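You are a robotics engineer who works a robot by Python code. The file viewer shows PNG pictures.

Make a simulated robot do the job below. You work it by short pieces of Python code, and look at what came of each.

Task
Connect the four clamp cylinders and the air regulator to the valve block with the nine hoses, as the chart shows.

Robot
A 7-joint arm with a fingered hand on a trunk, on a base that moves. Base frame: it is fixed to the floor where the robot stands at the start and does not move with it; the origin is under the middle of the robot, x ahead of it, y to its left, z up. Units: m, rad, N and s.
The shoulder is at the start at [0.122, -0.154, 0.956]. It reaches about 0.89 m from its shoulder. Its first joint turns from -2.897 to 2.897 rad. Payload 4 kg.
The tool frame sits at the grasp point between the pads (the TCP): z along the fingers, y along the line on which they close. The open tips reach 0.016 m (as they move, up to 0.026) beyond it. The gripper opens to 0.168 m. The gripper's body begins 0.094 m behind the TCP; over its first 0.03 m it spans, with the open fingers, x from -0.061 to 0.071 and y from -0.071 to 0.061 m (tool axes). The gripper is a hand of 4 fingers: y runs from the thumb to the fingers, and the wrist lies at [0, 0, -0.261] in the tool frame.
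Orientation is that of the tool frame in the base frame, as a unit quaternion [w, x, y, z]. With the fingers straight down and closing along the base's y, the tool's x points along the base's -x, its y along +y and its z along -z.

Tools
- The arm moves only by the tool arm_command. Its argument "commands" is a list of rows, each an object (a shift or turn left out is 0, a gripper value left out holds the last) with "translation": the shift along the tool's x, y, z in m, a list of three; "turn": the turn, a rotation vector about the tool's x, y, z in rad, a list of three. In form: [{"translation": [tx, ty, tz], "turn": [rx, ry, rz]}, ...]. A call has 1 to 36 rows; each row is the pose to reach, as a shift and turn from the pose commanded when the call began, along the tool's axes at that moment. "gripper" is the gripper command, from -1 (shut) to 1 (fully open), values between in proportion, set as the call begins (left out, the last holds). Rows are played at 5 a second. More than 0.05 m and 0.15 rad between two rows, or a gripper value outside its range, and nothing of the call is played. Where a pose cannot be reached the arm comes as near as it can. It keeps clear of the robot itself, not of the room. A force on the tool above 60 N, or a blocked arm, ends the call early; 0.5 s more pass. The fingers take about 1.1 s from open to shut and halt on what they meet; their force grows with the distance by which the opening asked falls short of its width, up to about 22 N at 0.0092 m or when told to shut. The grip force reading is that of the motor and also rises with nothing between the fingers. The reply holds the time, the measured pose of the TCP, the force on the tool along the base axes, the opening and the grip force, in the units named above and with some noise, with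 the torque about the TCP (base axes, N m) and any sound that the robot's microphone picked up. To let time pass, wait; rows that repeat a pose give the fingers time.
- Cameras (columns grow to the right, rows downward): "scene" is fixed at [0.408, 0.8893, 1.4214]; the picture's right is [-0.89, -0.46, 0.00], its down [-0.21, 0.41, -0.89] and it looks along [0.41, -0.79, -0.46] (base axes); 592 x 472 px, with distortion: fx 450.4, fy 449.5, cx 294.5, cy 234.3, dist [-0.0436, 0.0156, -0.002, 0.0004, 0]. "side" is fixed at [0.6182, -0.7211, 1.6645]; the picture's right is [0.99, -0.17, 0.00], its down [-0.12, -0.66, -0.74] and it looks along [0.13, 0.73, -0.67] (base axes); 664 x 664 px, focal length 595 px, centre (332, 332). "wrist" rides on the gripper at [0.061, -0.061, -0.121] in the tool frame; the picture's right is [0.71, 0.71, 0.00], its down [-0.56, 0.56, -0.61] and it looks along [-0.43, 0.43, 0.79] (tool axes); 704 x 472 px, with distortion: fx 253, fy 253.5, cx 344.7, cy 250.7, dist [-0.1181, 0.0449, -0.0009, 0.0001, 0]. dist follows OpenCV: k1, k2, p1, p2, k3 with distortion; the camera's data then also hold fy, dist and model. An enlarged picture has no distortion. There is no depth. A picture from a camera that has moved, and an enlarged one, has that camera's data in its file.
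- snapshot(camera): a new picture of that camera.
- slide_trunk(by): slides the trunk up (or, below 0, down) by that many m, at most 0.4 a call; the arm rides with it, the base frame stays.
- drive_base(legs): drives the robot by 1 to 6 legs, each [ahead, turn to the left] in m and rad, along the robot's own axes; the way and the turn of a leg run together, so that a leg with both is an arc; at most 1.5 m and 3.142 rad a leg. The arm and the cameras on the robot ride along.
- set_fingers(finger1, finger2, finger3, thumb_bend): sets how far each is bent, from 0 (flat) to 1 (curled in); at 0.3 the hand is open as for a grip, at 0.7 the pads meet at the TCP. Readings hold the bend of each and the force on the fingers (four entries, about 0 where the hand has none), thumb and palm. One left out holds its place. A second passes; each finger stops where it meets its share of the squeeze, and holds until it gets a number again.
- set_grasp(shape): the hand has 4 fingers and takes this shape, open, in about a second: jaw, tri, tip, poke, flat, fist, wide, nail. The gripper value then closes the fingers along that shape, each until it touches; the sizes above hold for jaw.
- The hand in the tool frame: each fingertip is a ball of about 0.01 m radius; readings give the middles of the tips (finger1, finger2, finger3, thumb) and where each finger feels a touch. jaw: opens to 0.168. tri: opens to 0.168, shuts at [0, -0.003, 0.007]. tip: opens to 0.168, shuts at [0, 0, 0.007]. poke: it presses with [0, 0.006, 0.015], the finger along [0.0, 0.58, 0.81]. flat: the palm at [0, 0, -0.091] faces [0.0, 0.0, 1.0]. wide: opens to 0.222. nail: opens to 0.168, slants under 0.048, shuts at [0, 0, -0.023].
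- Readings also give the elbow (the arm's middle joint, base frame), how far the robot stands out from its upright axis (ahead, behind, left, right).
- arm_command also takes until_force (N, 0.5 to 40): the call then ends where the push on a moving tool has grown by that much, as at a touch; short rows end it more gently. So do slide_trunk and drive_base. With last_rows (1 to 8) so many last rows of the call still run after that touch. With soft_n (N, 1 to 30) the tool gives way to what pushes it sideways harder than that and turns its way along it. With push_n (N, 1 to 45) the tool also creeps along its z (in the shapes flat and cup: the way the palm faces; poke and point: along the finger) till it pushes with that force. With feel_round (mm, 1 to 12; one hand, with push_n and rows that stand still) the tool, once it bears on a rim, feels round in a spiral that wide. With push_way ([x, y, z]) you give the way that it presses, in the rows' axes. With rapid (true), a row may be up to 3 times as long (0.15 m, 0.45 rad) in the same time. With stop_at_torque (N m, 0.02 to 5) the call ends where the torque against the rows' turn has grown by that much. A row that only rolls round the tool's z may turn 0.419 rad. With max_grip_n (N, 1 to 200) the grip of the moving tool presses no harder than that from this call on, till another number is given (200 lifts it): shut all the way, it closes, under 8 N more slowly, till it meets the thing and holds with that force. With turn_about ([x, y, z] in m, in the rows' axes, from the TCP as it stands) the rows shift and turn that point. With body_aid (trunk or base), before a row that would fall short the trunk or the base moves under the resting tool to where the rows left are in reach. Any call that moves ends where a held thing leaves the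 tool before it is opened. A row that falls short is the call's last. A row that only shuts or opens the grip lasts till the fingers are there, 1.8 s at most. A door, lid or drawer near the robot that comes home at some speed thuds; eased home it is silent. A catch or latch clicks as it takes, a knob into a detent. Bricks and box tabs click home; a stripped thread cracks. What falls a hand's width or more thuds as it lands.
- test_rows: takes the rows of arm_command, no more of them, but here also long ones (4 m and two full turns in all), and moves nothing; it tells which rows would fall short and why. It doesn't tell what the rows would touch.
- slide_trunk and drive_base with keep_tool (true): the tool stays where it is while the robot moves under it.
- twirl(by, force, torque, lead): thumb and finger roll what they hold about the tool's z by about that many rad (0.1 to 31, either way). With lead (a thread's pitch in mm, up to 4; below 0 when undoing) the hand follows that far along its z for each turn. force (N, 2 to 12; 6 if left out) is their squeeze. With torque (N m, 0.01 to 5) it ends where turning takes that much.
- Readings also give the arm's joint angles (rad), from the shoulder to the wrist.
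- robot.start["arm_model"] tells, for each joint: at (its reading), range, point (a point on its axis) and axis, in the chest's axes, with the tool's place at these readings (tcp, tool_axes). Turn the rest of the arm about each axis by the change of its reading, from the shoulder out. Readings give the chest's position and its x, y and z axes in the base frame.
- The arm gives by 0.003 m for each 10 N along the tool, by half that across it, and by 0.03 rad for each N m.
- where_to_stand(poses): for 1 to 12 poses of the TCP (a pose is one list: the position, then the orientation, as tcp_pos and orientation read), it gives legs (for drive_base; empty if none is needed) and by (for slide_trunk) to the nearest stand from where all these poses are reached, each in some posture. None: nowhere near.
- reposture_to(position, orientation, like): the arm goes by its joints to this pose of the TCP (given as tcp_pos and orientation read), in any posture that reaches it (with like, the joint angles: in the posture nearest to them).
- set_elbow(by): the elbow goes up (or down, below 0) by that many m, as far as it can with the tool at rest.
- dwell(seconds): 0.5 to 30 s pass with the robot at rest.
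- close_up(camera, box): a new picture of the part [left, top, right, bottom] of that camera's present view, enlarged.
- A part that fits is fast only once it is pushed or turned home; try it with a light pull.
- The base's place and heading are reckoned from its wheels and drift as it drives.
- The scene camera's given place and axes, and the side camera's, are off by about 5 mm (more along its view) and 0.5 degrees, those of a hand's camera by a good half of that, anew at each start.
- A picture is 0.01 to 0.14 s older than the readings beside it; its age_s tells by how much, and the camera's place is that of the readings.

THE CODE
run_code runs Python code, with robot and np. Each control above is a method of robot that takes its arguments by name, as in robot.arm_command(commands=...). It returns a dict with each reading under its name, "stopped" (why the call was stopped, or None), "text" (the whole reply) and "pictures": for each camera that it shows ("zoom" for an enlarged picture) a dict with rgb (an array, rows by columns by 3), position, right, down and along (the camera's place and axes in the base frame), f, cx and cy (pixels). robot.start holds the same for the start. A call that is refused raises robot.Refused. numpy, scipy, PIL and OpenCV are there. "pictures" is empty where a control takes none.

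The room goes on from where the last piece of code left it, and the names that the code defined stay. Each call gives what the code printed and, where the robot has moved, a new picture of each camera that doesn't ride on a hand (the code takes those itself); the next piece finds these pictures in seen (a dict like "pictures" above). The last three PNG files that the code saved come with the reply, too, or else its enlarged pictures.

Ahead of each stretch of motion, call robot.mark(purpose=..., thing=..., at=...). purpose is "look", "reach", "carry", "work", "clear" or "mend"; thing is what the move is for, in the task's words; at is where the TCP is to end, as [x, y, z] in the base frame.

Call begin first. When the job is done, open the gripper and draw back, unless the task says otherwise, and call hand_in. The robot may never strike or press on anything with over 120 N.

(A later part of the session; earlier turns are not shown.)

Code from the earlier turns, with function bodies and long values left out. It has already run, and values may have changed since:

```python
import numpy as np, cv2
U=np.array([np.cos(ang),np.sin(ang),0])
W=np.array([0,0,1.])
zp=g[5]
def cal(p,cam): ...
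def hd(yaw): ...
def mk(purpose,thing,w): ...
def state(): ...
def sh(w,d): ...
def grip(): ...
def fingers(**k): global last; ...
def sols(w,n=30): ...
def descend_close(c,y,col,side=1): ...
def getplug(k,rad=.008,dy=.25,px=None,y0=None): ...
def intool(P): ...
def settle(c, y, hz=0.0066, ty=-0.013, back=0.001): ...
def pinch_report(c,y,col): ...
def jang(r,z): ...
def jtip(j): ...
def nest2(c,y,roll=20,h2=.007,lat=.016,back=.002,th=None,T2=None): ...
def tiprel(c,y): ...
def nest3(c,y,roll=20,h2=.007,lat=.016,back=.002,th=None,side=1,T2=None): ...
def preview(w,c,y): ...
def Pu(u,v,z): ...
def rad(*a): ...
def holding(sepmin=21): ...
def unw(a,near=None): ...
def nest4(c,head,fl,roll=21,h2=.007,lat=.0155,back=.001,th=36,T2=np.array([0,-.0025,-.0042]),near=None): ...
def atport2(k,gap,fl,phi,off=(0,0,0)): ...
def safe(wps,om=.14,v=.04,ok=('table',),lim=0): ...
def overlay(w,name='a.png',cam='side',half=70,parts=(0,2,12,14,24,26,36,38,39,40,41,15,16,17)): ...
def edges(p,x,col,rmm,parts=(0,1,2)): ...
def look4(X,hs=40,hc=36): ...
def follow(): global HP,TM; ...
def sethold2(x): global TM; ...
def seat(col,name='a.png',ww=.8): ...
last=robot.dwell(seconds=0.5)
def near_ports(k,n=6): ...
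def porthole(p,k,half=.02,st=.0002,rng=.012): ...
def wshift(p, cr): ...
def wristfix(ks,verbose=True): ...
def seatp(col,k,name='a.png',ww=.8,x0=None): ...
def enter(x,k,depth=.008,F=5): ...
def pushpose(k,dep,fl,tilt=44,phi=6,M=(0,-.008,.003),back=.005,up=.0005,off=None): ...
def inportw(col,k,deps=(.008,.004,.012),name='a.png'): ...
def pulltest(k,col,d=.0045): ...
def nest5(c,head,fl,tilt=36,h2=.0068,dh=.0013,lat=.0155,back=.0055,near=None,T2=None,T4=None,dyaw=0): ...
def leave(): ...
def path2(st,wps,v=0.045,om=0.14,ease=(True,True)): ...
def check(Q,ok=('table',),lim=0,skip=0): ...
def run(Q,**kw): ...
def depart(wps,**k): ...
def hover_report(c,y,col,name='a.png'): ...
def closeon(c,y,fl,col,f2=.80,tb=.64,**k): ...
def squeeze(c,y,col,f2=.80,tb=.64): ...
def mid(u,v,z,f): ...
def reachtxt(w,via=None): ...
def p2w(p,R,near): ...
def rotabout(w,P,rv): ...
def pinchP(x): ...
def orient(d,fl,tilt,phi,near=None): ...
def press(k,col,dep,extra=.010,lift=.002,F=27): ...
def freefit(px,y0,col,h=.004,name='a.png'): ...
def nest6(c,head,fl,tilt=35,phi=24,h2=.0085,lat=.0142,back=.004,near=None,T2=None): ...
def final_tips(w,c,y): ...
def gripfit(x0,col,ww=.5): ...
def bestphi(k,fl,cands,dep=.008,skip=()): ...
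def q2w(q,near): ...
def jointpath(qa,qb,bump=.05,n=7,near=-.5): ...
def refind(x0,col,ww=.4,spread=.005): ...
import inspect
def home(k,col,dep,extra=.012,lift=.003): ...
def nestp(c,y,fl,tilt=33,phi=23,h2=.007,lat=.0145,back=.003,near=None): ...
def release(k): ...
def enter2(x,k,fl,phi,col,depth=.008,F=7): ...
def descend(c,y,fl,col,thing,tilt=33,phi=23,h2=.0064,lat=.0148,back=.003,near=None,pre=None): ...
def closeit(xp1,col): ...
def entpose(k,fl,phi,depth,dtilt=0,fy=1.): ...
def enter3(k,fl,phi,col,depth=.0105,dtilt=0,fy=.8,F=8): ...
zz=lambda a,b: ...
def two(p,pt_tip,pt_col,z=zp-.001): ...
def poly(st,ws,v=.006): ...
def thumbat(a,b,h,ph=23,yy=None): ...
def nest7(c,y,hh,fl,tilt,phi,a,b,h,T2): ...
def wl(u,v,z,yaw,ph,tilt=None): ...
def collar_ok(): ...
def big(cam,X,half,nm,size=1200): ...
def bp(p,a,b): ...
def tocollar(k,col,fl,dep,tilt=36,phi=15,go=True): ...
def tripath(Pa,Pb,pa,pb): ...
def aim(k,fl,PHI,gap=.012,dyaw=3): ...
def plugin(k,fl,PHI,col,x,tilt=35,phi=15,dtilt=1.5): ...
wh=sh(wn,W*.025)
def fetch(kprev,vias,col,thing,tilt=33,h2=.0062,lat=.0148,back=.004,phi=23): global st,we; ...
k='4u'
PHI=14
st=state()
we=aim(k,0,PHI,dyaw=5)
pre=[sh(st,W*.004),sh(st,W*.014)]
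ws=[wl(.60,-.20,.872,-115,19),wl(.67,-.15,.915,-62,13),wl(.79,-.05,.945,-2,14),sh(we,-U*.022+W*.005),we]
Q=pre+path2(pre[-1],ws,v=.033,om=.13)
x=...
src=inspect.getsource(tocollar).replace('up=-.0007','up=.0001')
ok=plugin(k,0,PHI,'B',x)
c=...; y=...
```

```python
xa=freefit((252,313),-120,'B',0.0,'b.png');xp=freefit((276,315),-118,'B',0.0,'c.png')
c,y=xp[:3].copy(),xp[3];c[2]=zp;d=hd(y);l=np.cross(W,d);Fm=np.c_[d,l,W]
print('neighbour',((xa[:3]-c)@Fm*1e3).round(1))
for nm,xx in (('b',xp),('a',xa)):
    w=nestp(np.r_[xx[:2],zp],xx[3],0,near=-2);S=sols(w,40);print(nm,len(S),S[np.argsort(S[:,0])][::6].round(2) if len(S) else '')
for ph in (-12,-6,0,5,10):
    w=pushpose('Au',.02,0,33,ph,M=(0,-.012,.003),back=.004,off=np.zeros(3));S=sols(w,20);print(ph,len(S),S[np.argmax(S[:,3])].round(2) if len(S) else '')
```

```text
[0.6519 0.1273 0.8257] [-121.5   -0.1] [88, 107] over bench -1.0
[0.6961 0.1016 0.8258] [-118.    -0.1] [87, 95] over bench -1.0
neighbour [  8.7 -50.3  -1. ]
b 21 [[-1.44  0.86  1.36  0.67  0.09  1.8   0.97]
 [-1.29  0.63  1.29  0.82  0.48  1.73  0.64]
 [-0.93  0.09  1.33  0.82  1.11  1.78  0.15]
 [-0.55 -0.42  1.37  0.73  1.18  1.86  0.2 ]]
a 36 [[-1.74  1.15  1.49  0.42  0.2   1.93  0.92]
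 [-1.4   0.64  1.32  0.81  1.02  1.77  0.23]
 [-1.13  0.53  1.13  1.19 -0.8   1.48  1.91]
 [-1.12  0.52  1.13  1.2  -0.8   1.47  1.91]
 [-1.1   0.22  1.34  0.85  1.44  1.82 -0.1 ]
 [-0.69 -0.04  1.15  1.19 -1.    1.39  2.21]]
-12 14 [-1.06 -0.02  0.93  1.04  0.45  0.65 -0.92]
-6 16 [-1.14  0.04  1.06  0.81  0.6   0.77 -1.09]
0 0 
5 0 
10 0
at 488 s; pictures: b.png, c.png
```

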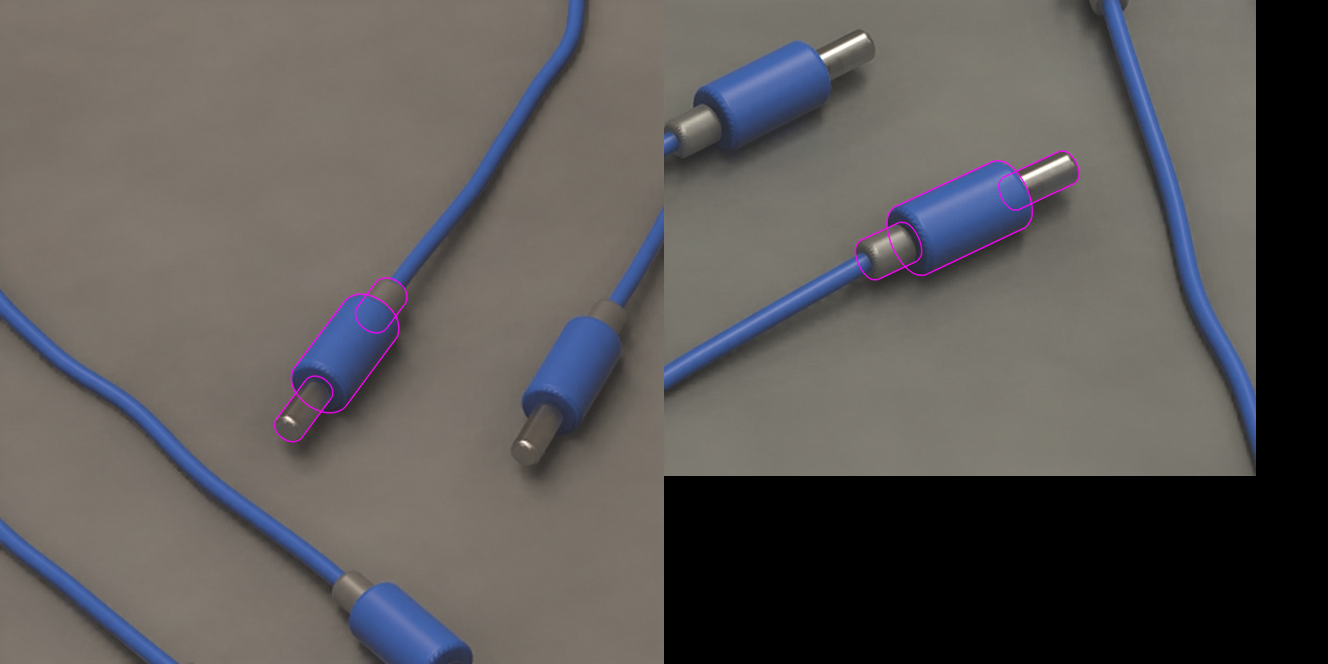

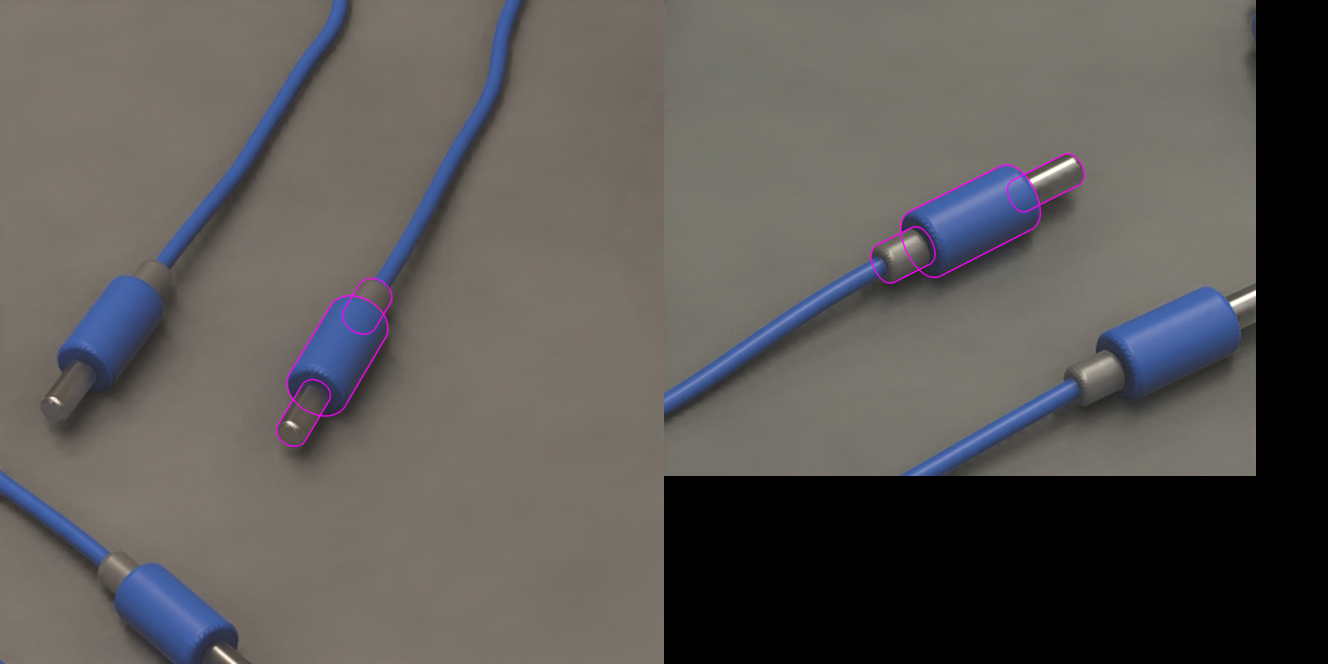

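```python
st=state()
wn=nestp(c,y,0,tilt=32,phi=22,near=-2);wh=sh(wn,W*.025);we=wh
for nm,vias in (('a',[mid(.76,.03,.97,.4),mid(.71,.10,.91,.95)]),('b',[wl(.75,.02,.97,-35,8,25),wl(.70,.09,.91,-105,12,25)])):
    Q=depart(vias+[wh]);print(nm,end=' ');check(Q+[wn],skip=2)
    for k2,ph,ws in (('Au',-10,[wl(.71,.10,.875,-105,14,30),wl(.73,.19,.92,-55,0,28),wl(.80,.29,.945,-8,-10,30)]),('3u',14,[wl(.71,.09,.875,-105,14,30),wl(.73,.04,.925,-55,8,28),wl(.80,.01,.945,-3,14,30)])):
        w2=pushpose(k2,-.012,0,30,ph,M=(0,-.012,.006),back=.004,off=np.zeros(3))
        Q2=path2(wn,ws+[sh(w2,-U*.02),w2],v=.06,om=.25);Q1=Q[1::2]+[wn]
        print('   ',k2,end=' ');check(Q1+Q2,skip=len(Q1)+1)
```

```text
a 22 would fall short: row 11, 12, 13, 14, 15, 16, 17, 18, 19, 20, 21, 22 (row 11: joint 5 at its end (1 is at the shoulder); short by 0.005 m and 0.07 rad; another posture of the arm reaches the last pose; with body_aid the robot looks for a place from which the rows are in reach) {'table': (-4.8, 21, 12)}
    Au 24 would fall short: row 6, 7, 8, 9, 10, 11, 12, 13, 14, 15, 16, 17 (row 6: joint 5 at its end (1 is at the shoulder); short by 0.017 m and 0.209 rad; another posture of the arm reaches the last pose; with body_aid the robot looks for a place from which the rows are in reach) {}
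    3u 23 would fall short: row 6, 7, 8, 9, 10, 11, 12, 13, 14 (row 6: joint 5 at its end (1 is at the shoulder); short by 0.017 m and 0.209 rad; another posture of the arm reaches the last pose; with body_aid the robot looks for a place from which the rows are in reach) {}
b 23 every row is in reach {'table': (-4.8, 22, 12)}
    Au 25 would fall short: row 15, 16, 17, 18, 19, 20, 21, 22 (row 15: the arm can't take that pose from this posture; short by 0.012 m and 0.105 rad; another posture of the arm reaches the last pose; with body_aid the robot looks for a place from which the rows are in reach) {}
    3u 24 every row is in reach {}
at 488 s; pictures: scene, side
```

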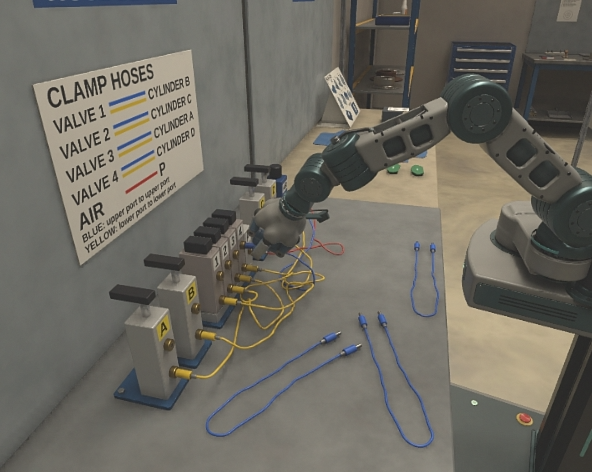

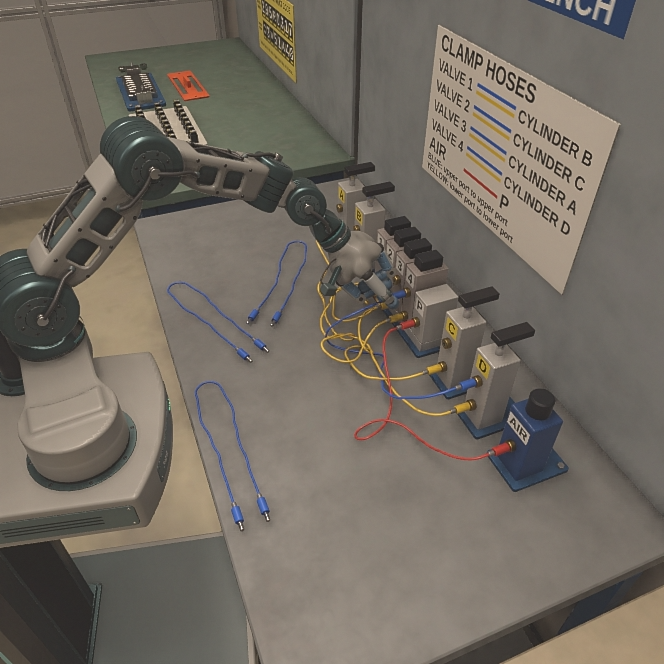

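```python
viasb=lambda:[wl(.75,.02,.97,-35,8,25),wl(.70,.09,.91,-105,12,25)]
Q=depart(viasb()+[wh])
for i,ws in enumerate(([wl(.70,.095,.875,-105,12,28),wl(.70,.10,.92,-55,0,25),wl(.74,.20,.945,-5,-10,28),wl(.81,.30,.945,3,-12,30)],
           [wl(.70,.095,.875,-108,8,26),wl(.70,.13,.92,-60,-8,22),wl(.76,.24,.945,-8,-14,26),wl(.82,.305,.945,0,-12,30)])):
    w2=pushpose('Au',-.012,0,30,-10,M=(0,-.012,.006),back=.004,off=np.zeros(3))
    Q2=path2(wn,ws+[sh(w2,-U*.02),w2],v=.06,om=.25);Q1=Q[1::2]+[wn]
    print(i,end=' ');check(Q1+Q2,skip=len(Q1)+1)
```

```text
0 26 every row is in reach {}
1 26 every row is in reach {}
at 488 s; pictures: scene, side
```

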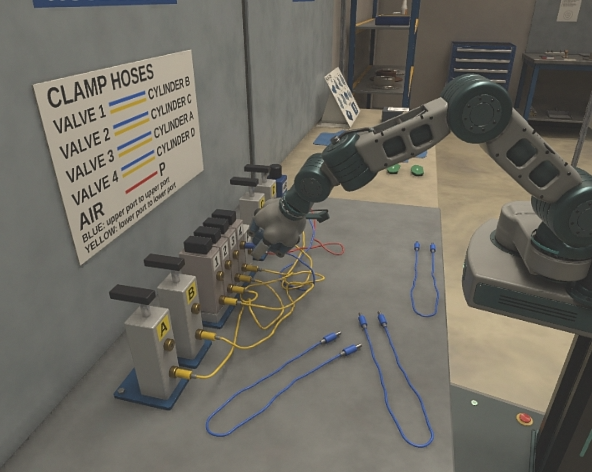

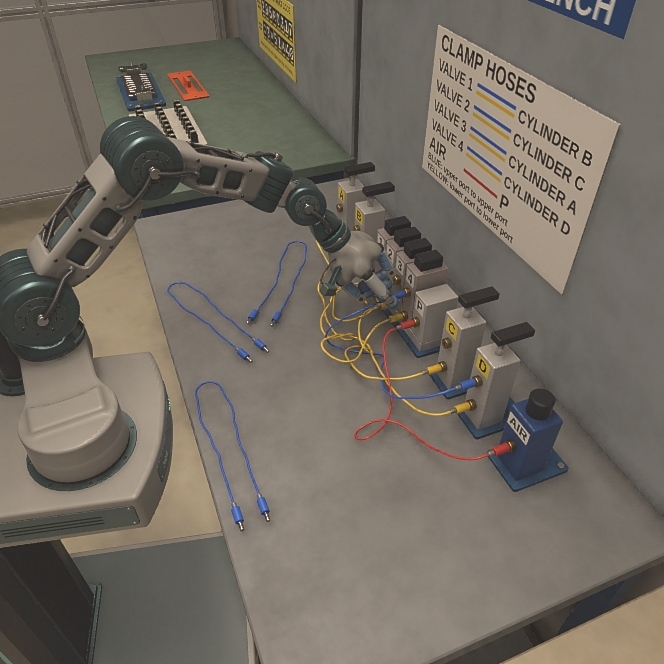

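```python
x=fetch(k,viasb,'B','blue hose plug for cylinder A upper port',tilt=32,phi=22,h2=.0066)
```

```text
ff [0.0, 1.3, 0.1, 0.0, 0.0, 0.1] bend [0.88, 0.73, 1.0, 0.56] slant [44, 29] sep 43.4 chord None tips [[4.6, 2.6], [-38.5, 7.4]] touch-tip [[-2.6, -8.7, -0.9], None]
22 every row is in reach {}
t 494.5 G uvz [0.7053 0.0866 0.8473] yaw/tilt/roll [-112.5   32.6   22. ] F [-0.4, 0.1, 0.5]  q [-0.93  0.09  1.23  0.91  1.12  1.77  0.16]
  ff [0.0, 0.1, 0.0, 0.0, 0.1, 0.0] bend [0.88, 0.78, 1.0, 0.58] slant [56, 30] sep 33.9 chord None tips [[-5.0, -6.9], [-35.4, 8.0]] touch-tip [None, None]
plug moved [-0.2346 -0.4044 -0.6541] 0.3 [66, 51, 57] tips [[-3.1, 16.7, 33.0], [2.1, -16.7, 31.2]]
6 every row is in reach {'table': (0.0, 4, 12)}
t 497.4 G uvz [0.7056 0.0887 0.8204] yaw/tilt/roll [-112.9   32.4   21.8] F [-0.5, 0.2, -0.4]  q [-0.96  0.12  1.33  0.81  1.16  1.77  0.12]
[-0.4  0.3 -0.4] [5.8 4. ] [[-4.6, 15.4, 5.8], [0.2, -18.1, 4.0]]
  ff [0.1, 0.0, 0.0, 0.0, 0.0, 0.0] bend [0.88, 0.78, 1.0, 0.58] slant [56, 30] sep 33.9 chord None tips [[-5.0, -6.9], [-35.4, 8.0]] touch-tip [None, None]
[0.6957 0.1017 0.8257] [-117.6    0.3] [69, 39, 13]
[[-4.7, 15.7, 6.8], [-0.0, -17.8, 5.0]]
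  ff [0.0, 13.8, 0.0, 0.1, 20.1, 0.0] bend [0.88, 0.77, 1.0, 0.63] slant [55, 33] sep 27.1 chord 18.5 tips [[-3.4, -6.1], [-26.2, 8.5]] touch-tip [[1.9, -2.1, 8.1], [2.3, 4.8, 3.0]]
F [-0.9  2.   5.7] plug moved [ 0.6 -1.5  0.1] [3.6 0.3] [35, 29, 18] tips [[-4.4, 13.7, 9.2], [-1.6, -12.9, 5.1]] tipz [8.3 4.1] [{'ax': (-2.3), 'rad': (9.1), 'ang': 17}, {'ax': (-1.1), 'rad': (9.6), 'ang': 0}]
HP [ 0.0014 -0.0123  0.0084] HDIR [-0.8484  0.1792  0.4981]
at 499 s; pictures: scene, side, b.png, a.png
```

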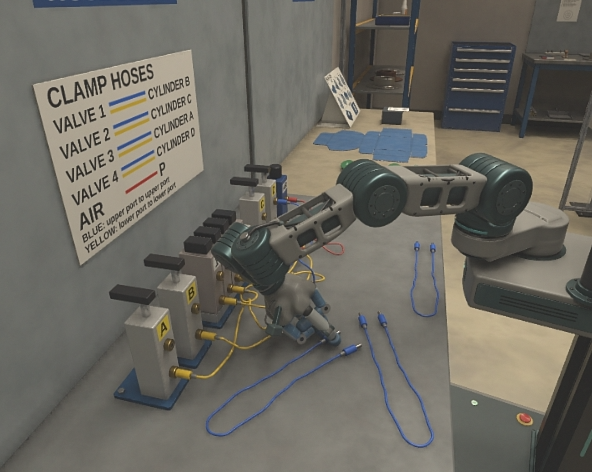

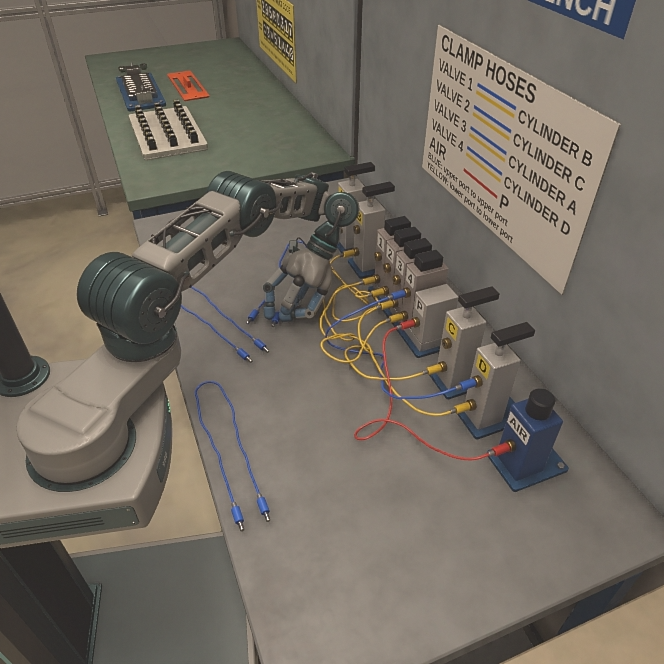

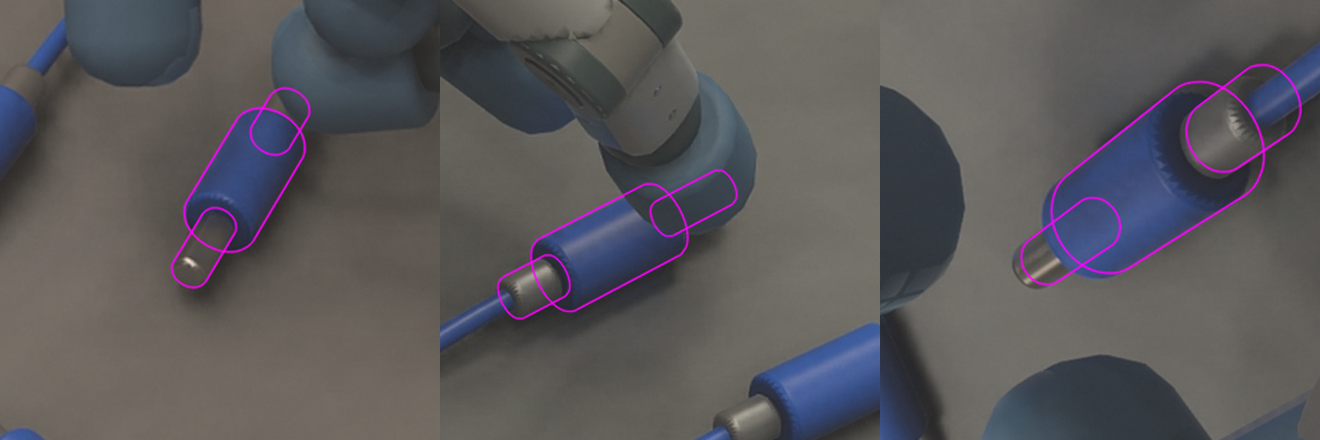

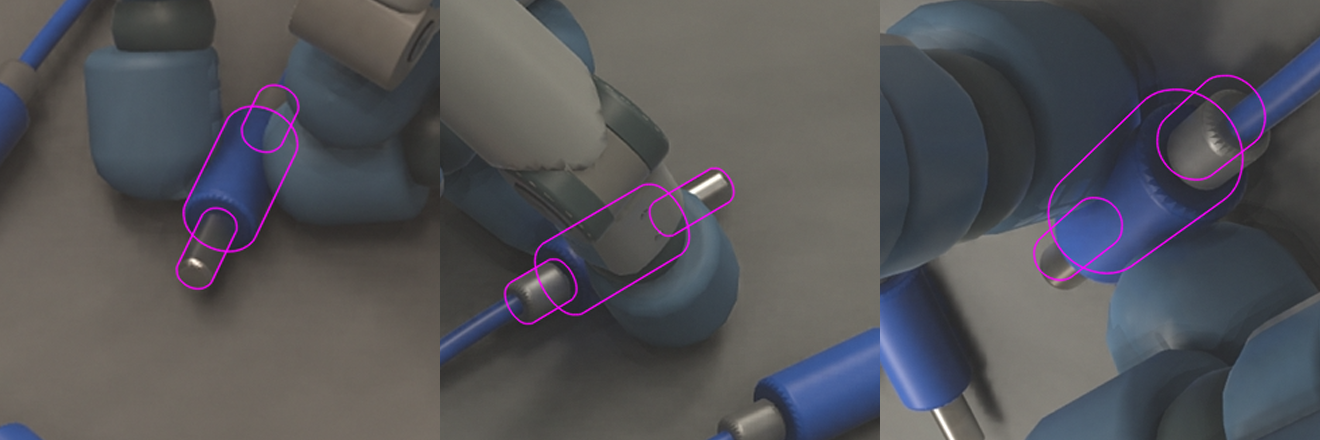

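```python
k='Au';PHI=-10;bestphi(k,0,[-10])
st=state();we=aim(k,0,PHI,dyaw=4)
pre=[sh(st,W*.004),sh(st,W*.014)]
ws=[wl(.70,.095,.875,-105,12,29),wl(.70,.11,.92,-55,0,27),wl(.745,.21,.945,-5,-10,29),wl(.81,.30,.945,3,-12,30),sh(we,-U*.022+W*.005),we]
Q=pre+path2(pre[-1],ws,v=.033,om=.13)
if check(Q,skip=2):
    mk('carry','blue hose plug to cylinder A upper port',we)
    run(Q);grip()
    if holding(): ps,x=seatp('B',k)
```

```text
-10 [-3.3 28.4] {}
27 every row is in reach {}
t 504.5 G uvz [0.8821 0.315  0.9345] yaw/tilt/roll [  0.4  28.6 -10. ] F [-0.1, -0.2, 0.4]  q [-1.48  0.5   0.97  0.93  0.4   0.76 -1.01]
  ff [0.0, 14.9, 0.0, 0.1, 13.9, 0.1] bend [0.88, 0.76, 1.0, 0.63] slant [53, 36] sep 24.8 chord 13.4 tips [[-0.6, -4.2], [-23.1, 6.1]] touch-tip [[2.3, -2.3, 8.4], [-0.7, 7.4, -0.1]]
ports ['Bu'] resid [0.] hand error uvz [-0.5 -0.4 -0.9] deg [ 0.02  0.01 -0.02]
[29, 23, 54] depth/left/up [-12.1  -0.    0.7] yaw/pitch [-4.7  0.9]
at 505 s; pictures: scene, side, a.png
```

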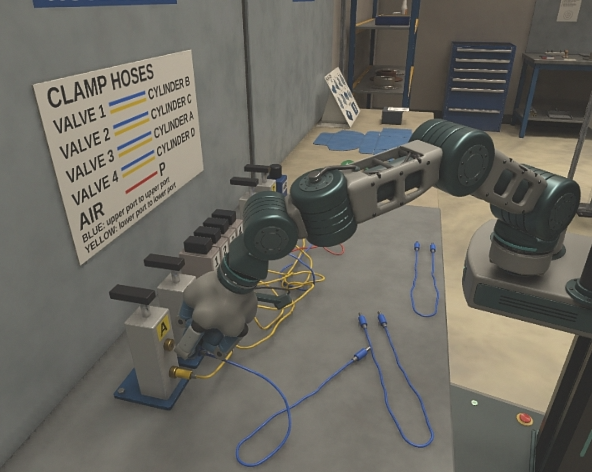

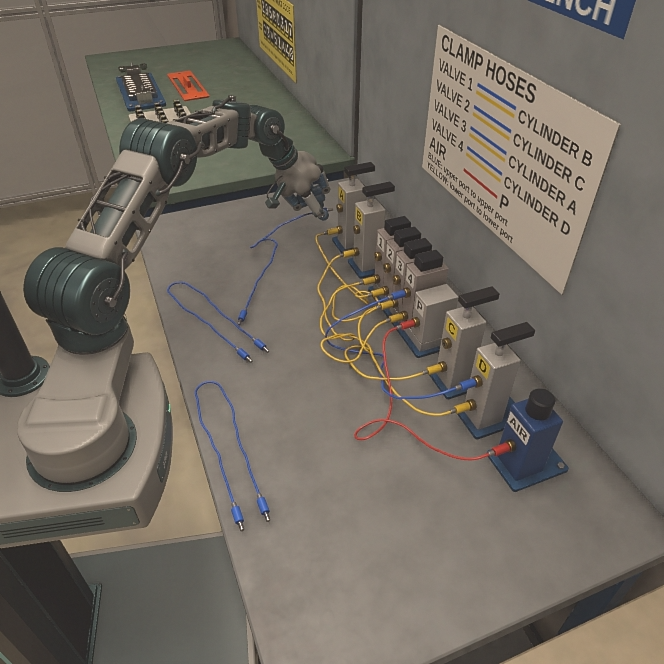

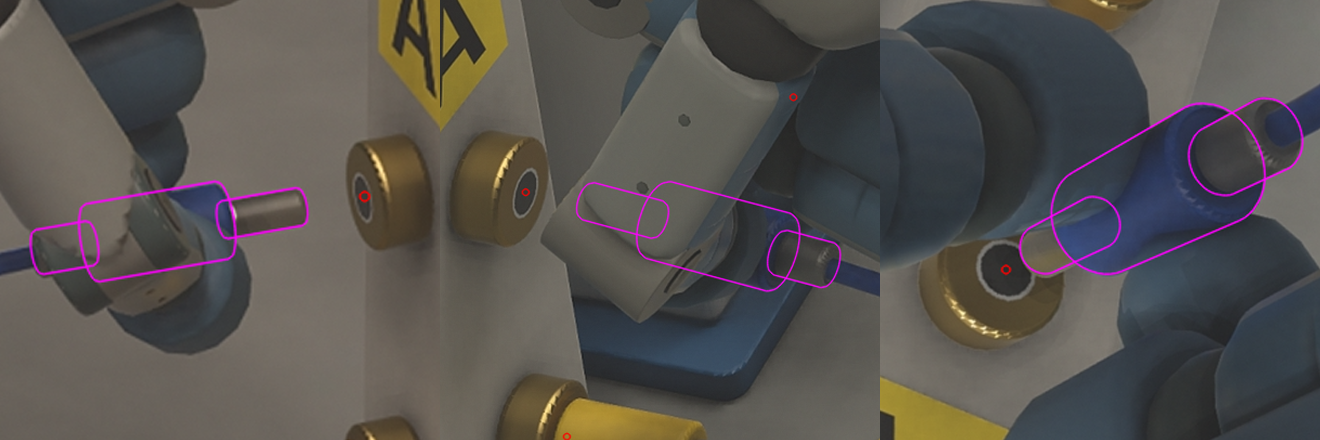

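```python
wq=tocollar(k,'B',0,.008,35,-9,False);print(reachtxt(sh(wq,U*.022))[:100])
ok=plugin(k,0,PHI,'B',x,tilt=35,phi=-9)
```

```text
end clearance {}
every row is in reach
7 every row is in reach {'A': (6.9, 6, 26), 'port Au': (6.6, 6, 36)}
t 506.4 G uvz [0.902  0.3142 0.9337] yaw/tilt/roll [  3.9  29.  -10.1] F [-4.2, -2.5, 0.4]  q [-1.42  0.47  0.99  0.89  0.35  0.75 -1.06]
  ff [0.0, 15.0, 0.0, 0.1, 15.4, 0.0] bend [0.88, 0.76, 1.0, 0.63] slant [53, 38] sep 23.5 chord 13.0 tips [[-0.6, -4.2], [-22.4, 4.6]] touch-tip [[1.1, -2.1, 8.2], [-1.2, 7.0, 0.7]]
[-4.6 -1.6  0.4]
ports ['Bu'] resid [0.] hand error uvz [-0.1  0.4 -0.5] deg [ 0.01  0.   -0.  ]
[13, 26, 51] depth/left/up [ 8.5  0.2 -0.1] yaw/pitch [-2.3  1.7]
end clearance {}
  ff [0.0, 2.0, 0.0, 0.0, 0.0, 0.0] bend [0.88, 0.74, 1.0, 0.6] slant [46, 34] sep 33.8 chord None tips [[2.4, 1.3], [-31.1, 5.8]] touch-tip [[0.8, -8.5, 2.2], None]
ports ['Bu'] resid [0.] hand error uvz [-0.1 -0.  -0.1] deg [ 0.  0. -0.]
[13, 39, 90] depth/left/up [ 8.7  0.1 -0.2] yaw/pitch [1.7 2.3]
5 every row is in reach {}
t 509.2 G uvz [0.8859 0.3159 0.9289] yaw/tilt/roll [ 0.5 33.4 -9.1] F [-0.2, 0.1, 0.4]  q [-1.5   0.49  0.98  0.96  0.48  0.65 -1.03]
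[-0.2  0.1  0.4] pose error [ 0.3 -0.8 -0.8] [[-18.3, 14.6, 2.5], [-19.4, -18.2, -5.5]]
  ff [0.0, 12.7, 0.0, 0.0, 15.9, 0.0] bend [0.88, 0.75, 1.0, 0.68] slant [50, 33] sep 23.2 chord 10.9 tips [[0.9, -1.8], [-19.5, 9.2]] touch-tip [[0.7, -7.1, 4.3], [-4.6, 5.9, -0.7]]
[-1.9 -1.5  0.1]
ports ['Bu'] resid [0.] hand error uvz [-0.3  0.3 -1.3] deg [ 0.03  0.01 -0.01]
[12, 28, 24] depth/left/up [8.  0.1 0.4] yaw/pitch [-1.   3.6]
[[-22.3, 11.1, 3.7], [-18.7, -8.5, -8.1]]
t 512.2 G uvz [0.8923 0.3167 0.9306] yaw/tilt/roll [ 0.6 32.7 -8.4] F [-17.7, -9.1, -0.3]  q [-1.44  0.42  1.02  0.88  0.51  0.71 -1.06]
  >> ['heard: snap']
  ff [0.0, 6.1, 0.0, 0.0, 19.5, 0.0] bend [0.88, 0.76, 1.0, 0.66] slant [50, 33] sep 23.4 chord 12.2 tips [[-2.2, -2.2], [-22.8, 8.8]] touch-tip [[-1.2, -5.8, 4.8], [-4.2, 4.6, 0.1]]
[-19.2  -5.2  -0.3]
ports ['Bu'] resid [0.] hand error uvz [-0.2 -0.4 -0.3] deg [ 0.01  0.   -0.01]
[13, 25, 30] depth/left/up [14.9 -2.   1.1] yaw/pitch [-3.9  2.8]
[[-20.2, 10.3, 7.0], [-17.1, -9.4, -5.1]]
pull [ 2.9 -3.9 -0.7] [0.1, 10.7, 0.0, 0.1, 14.8, 0.1] None
ports ['Bu'] resid [0.] hand error uvz [-0.7 -0.3 -1.5] deg [ 0.04  0.01 -0.02]
[18, 30, 24] depth/left/up [14.9 -0.2  0.5] yaw/pitch [-1.   1.1]
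DONE Au 13
at 513 s; pictures: scene, side, a.png
```

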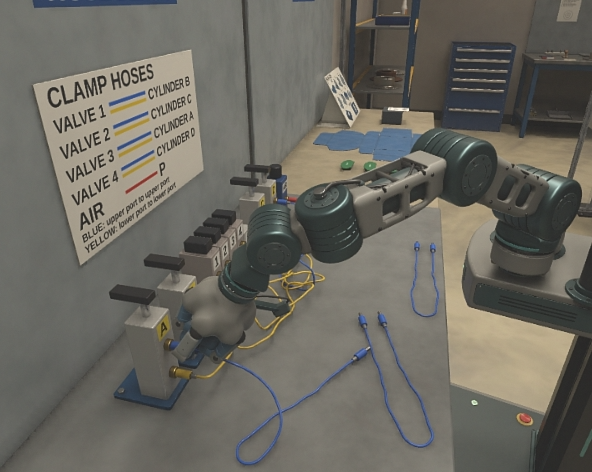

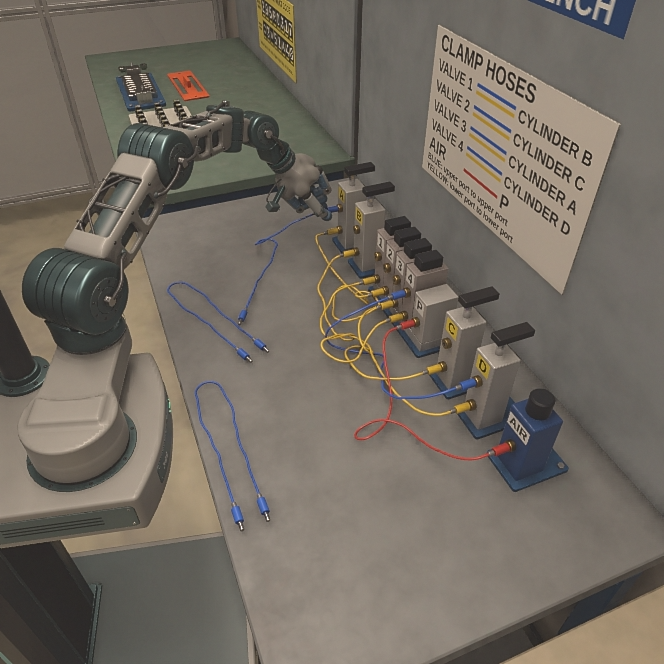

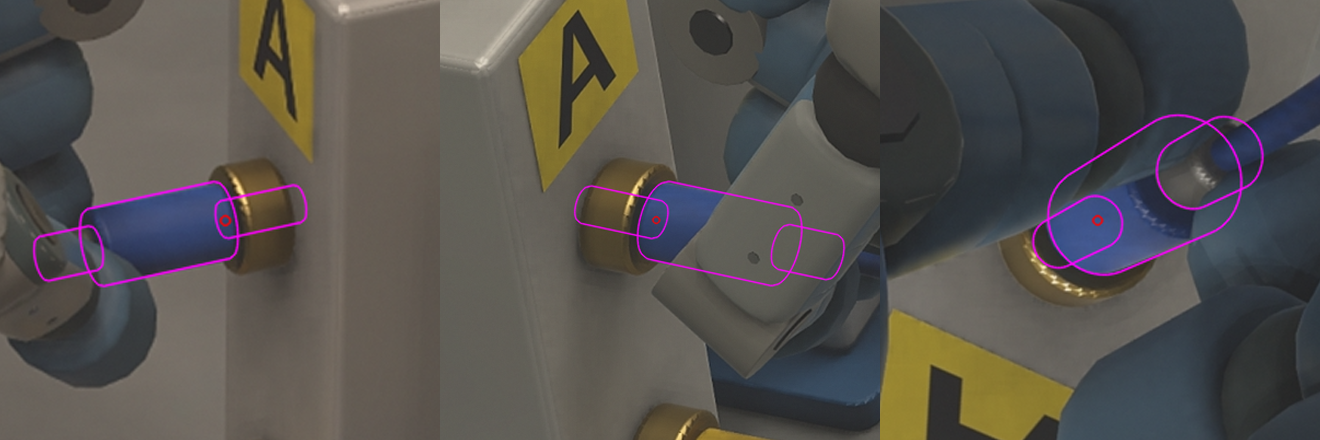

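```python
pS=cal(robot.snapshot(camera='side')['pictures']['side'],'side')
xp=freefit((243,313),-118,'B',0.0,'c.png')
c,y=xp[:3].copy(),xp[3];c[2]=zp
st=state()
wn=nestp(c,y,0,tilt=32,phi=22,near=-2);wh=sh(wn,W*.025);we=wh
viasb=lambda:[wl(.75,.25,.975,-10,-10,27),wl(.67,.14,.945,-60,0,25),wl(.645,.115,.90,-108,13,27)]
Q=depart(viasb()+[wh]);check(Q+[wn],skip=2)
w2=pushpose('3u',-.012,0,30,14,M=(0,-.012,.006),back=.004,off=np.zeros(3))
Q2=path2(wn,[wl(.65,.11,.875,-105,14,30),wl(.70,.05,.925,-55,8,28),wl(.80,.01,.95,-3,14,30),sh(w2,-U*.02),w2],v=.06,om=.25);Q1=Q[1::2]+[wn]
check(Q1+Q2,skip=len(Q1)+1)
```

```text
[0.6304 0.1341 0.8257] [-109.9   -0.2] [85, 103] over bench -1.0
23 every row is in reach {'table': (-4.3, 22, 12)}
24 every row is in reach {}
at 513 s; pictures: scene, side, c.png
```

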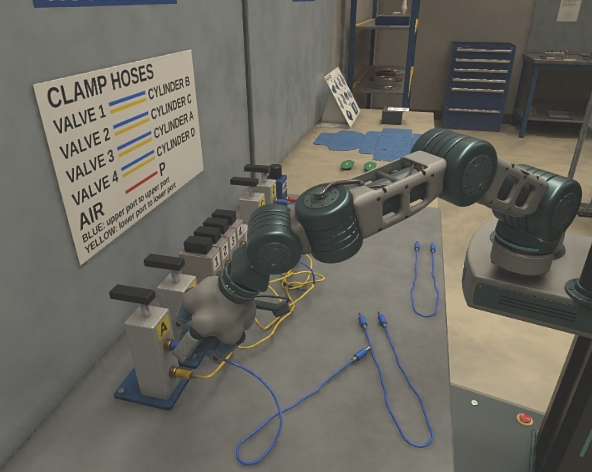

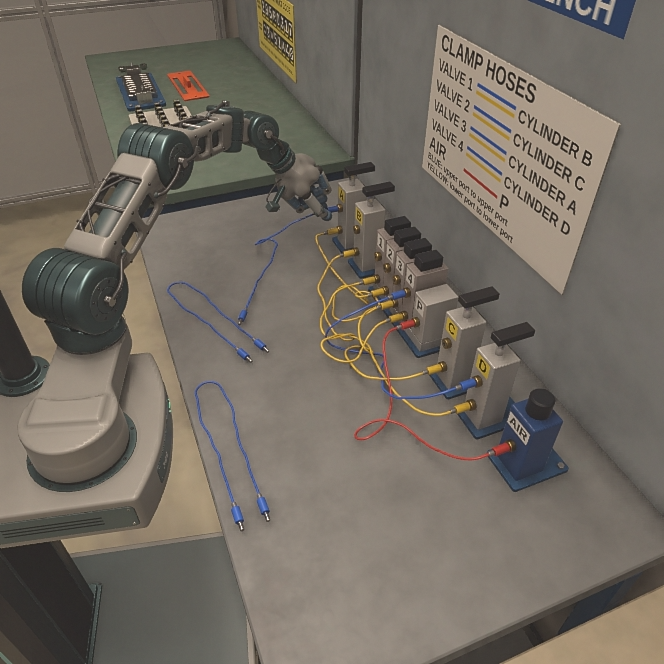

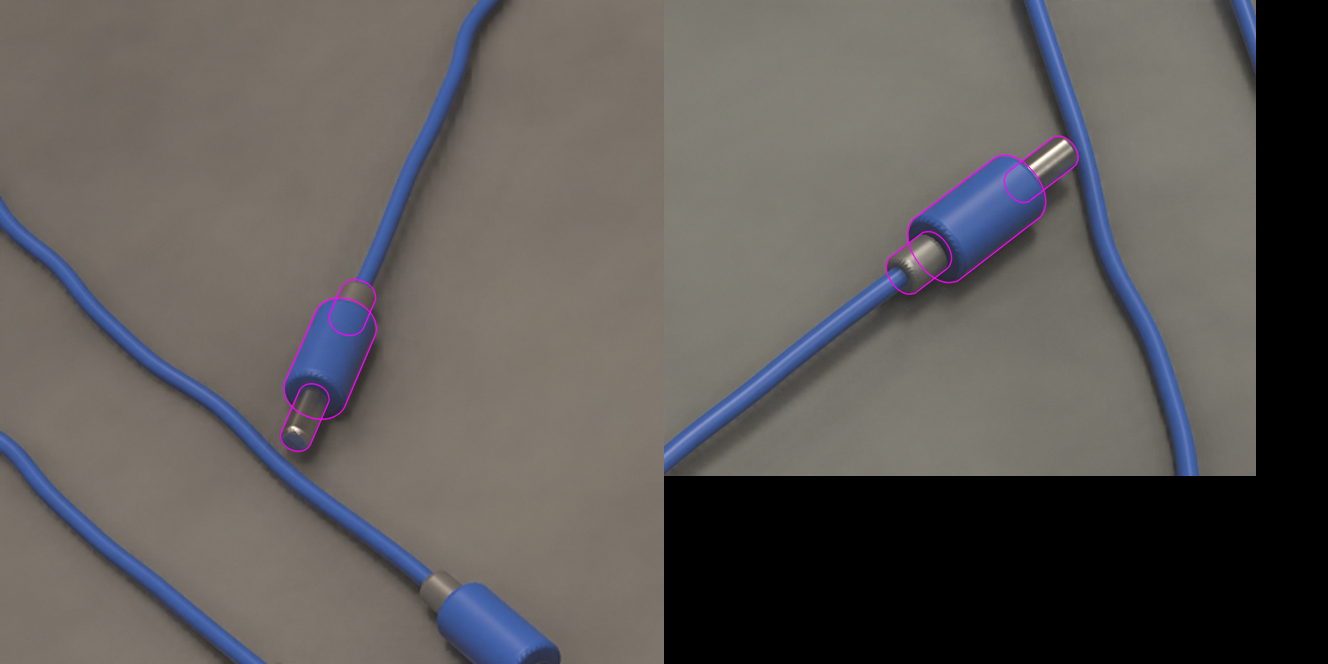

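```python
x=fetch(k,viasb,'B','blue hose plug for valve 3 upper port',tilt=32,phi=22,h2=.0068)
```

```text
ff [0.0, 0.0, 0.0, 0.0, 0.0, 0.0] bend [0.88, 0.74, 1.0, 0.56] slant [47, 28] sep 43.0 chord None tips [[1.5, 0.3], [-40.9, 7.6]] touch-tip [None, None]
22 every row is in reach {}
t 519.5 G uvz [0.6433 0.12   0.8463] yaw/tilt/roll [-104.5   32.2   21.8] F [-0.3, 0.3, -0.4]  q [-1.38  0.51  1.2   0.97  1.12  1.7   0.06]
  ff [0.0, 0.0, 0.0, 0.1, 0.0, 0.0] bend [0.88, 0.78, 1.0, 0.58] slant [55, 30] sep 32.7 chord None tips [[-5.2, -6.1], [-34.9, 7.6]] touch-tip [None, None]
plug moved [-0.2022 -0.239  -0.9108] 0.0 [63, 56, 61] tips [[-3.2, 17.2, 31.4], [1.1, -15.2, 30.2]]
6 every row is in reach {'table': (0.4, 4, 12)}
t 522.2 G uvz [0.6401 0.1237 0.8209] yaw/tilt/roll [-104.3   32.2   21.7] F [0.5, -0.4, -0.6]  q [-1.42  0.55  1.3   0.88  1.14  1.69  0.04]
[ 0.4 -0.5 -0.6] [6.4 4.3] [[-4.2, 13.0, 6.4], [-0.2, -19.5, 4.3]]
  ff [0.0, 0.0, 0.0, 0.0, 0.1, 0.1] bend [0.88, 0.78, 1.0, 0.58] slant [56, 30] sep 32.8 chord None tips [[-5.3, -6.6], [-34.9, 7.6]] touch-tip [None, None]
[0.6303 0.1338 0.8257] [-110.1    0.6] [63, 42, 20]
[[-4.6, 13.0, 7.4], [-0.4, -19.5, 5.3]]
  ff [0.1, 15.5, 0.0, 0.0, 18.3, 0.0] bend [0.88, 0.77, 1.0, 0.63] slant [55, 35] sep 26.8 chord 13.7 tips [[-1.8, -5.8], [-25.3, 7.1]] touch-tip [[4.6, -3.4, 8.2], [1.0, 7.5, -0.4]]
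F [-0.7  0.9  3. ] plug moved [ 2.  -1.8  0. ] [3.5 1.1] [36, 21, 22] tips [[-4.0, 13.9, 8.9], [-1.5, -12.6, 6.2]] tipz [8.  5.2] [{'ax': (-4.3), 'rad': (7.7), 'ang': 9}, {'ax': (-1.3), 'rad': (6.6), 'ang': 33}]
HP [ 0.0014 -0.0113  0.0082] HDIR [-0.858   0.1509  0.491 ]
at 524 s; pictures: scene, side, b.png, a.png
```

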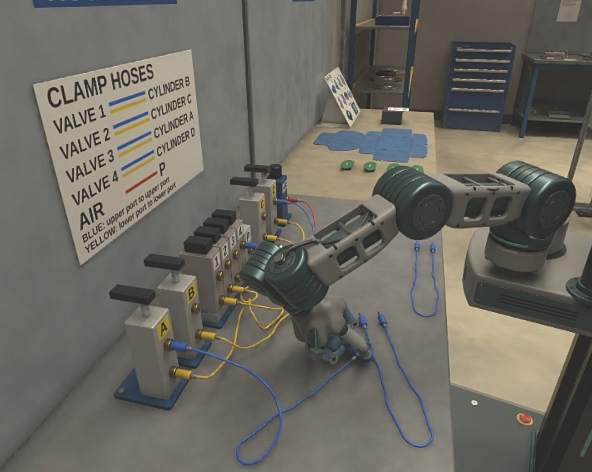

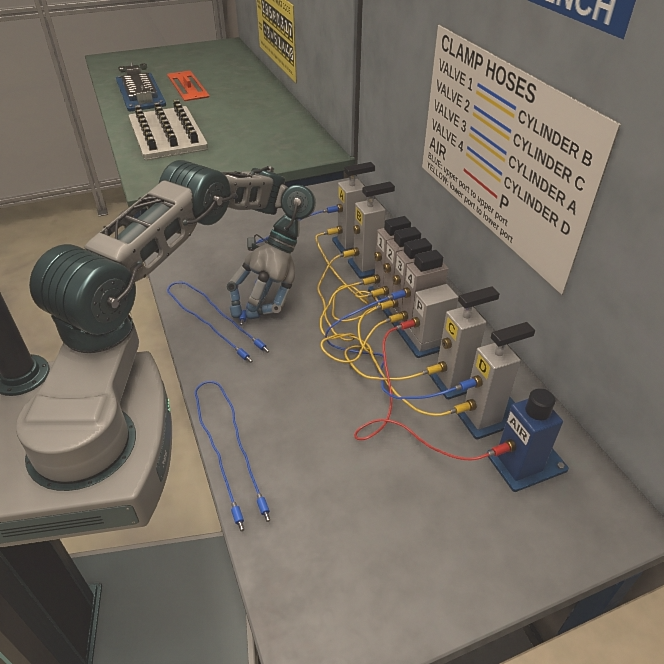

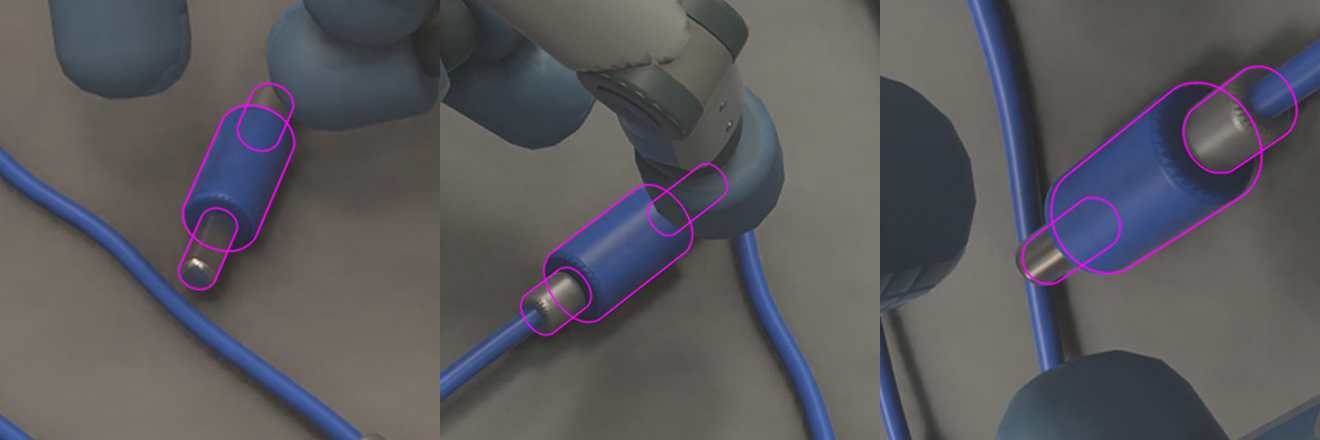

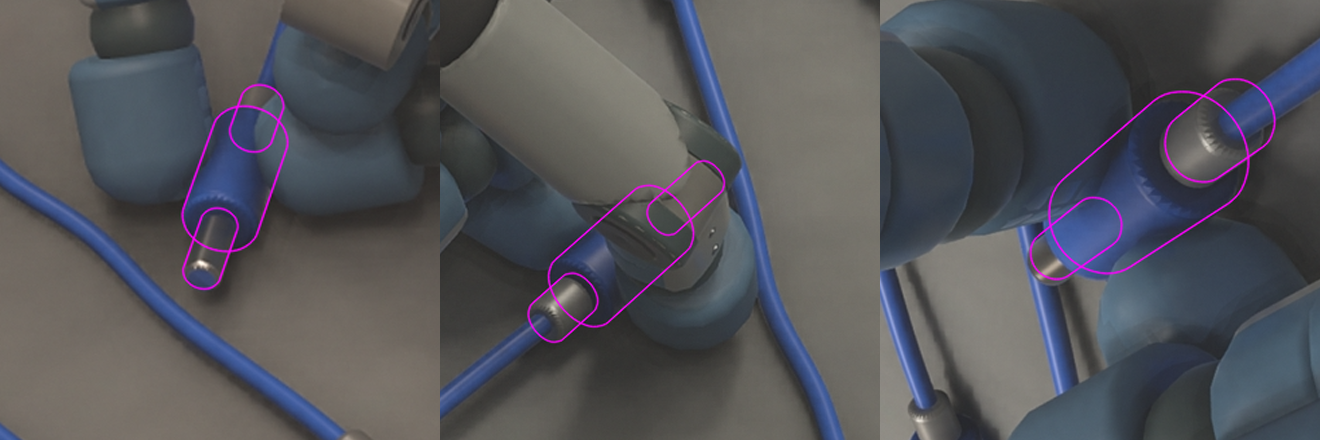

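```python
k='3u';PHI=16;bestphi(k,0,[12,16])
st=state();we=aim(k,0,PHI,dyaw=4)
pre=[sh(st,W*.004),sh(st,W*.014)]
ws=[wl(.65,.11,.875,-100,14,30),wl(.70,.055,.925,-55,9,29),wl(.80,.015,.95,-3,14,30),sh(we,-U*.022+W*.005),we]
Q=pre+path2(pre[-1],ws,v=.033,om=.13)
if check(Q,skip=2):
    mk('carry','blue hose plug to valve 3 upper port',we)
    run(Q);grip()
    if holding(): ps,x=seatp('B',k)
```

```text
12 [ 9.4 30.8] {}
16 [11.4 30.9] {}
22 every row is in reach {}
t 528.3 G uvz [0.8818 0.0149 0.9285] yaw/tilt/roll [15.4 30.5 16.2] F [-0.1, 0.5, -0.2]  q [-1.3   0.64  0.51  1.82  0.48  0.37 -1.41]
  ff [0.0, 14.5, 0.1, 0.1, 13.0, 0.0] bend [0.88, 0.75, 1.0, 0.63] slant [53, 38] sep 24.2 chord 14.6 tips [[1.2, -4.2], [-21.1, 5.3]] touch-tip [[2.7, -2.6, 9.0], [1.2, 5.4, 2.0]]
ports [] resid [] hand error uvz [0. 0. 0.] deg [0. 0. 0.]
[19, 19, 50] depth/left/up [-9.6  3.2 -0.9] yaw/pitch [-2.2  2.4]
at 528 s; pictures: scene, side, a.png
```

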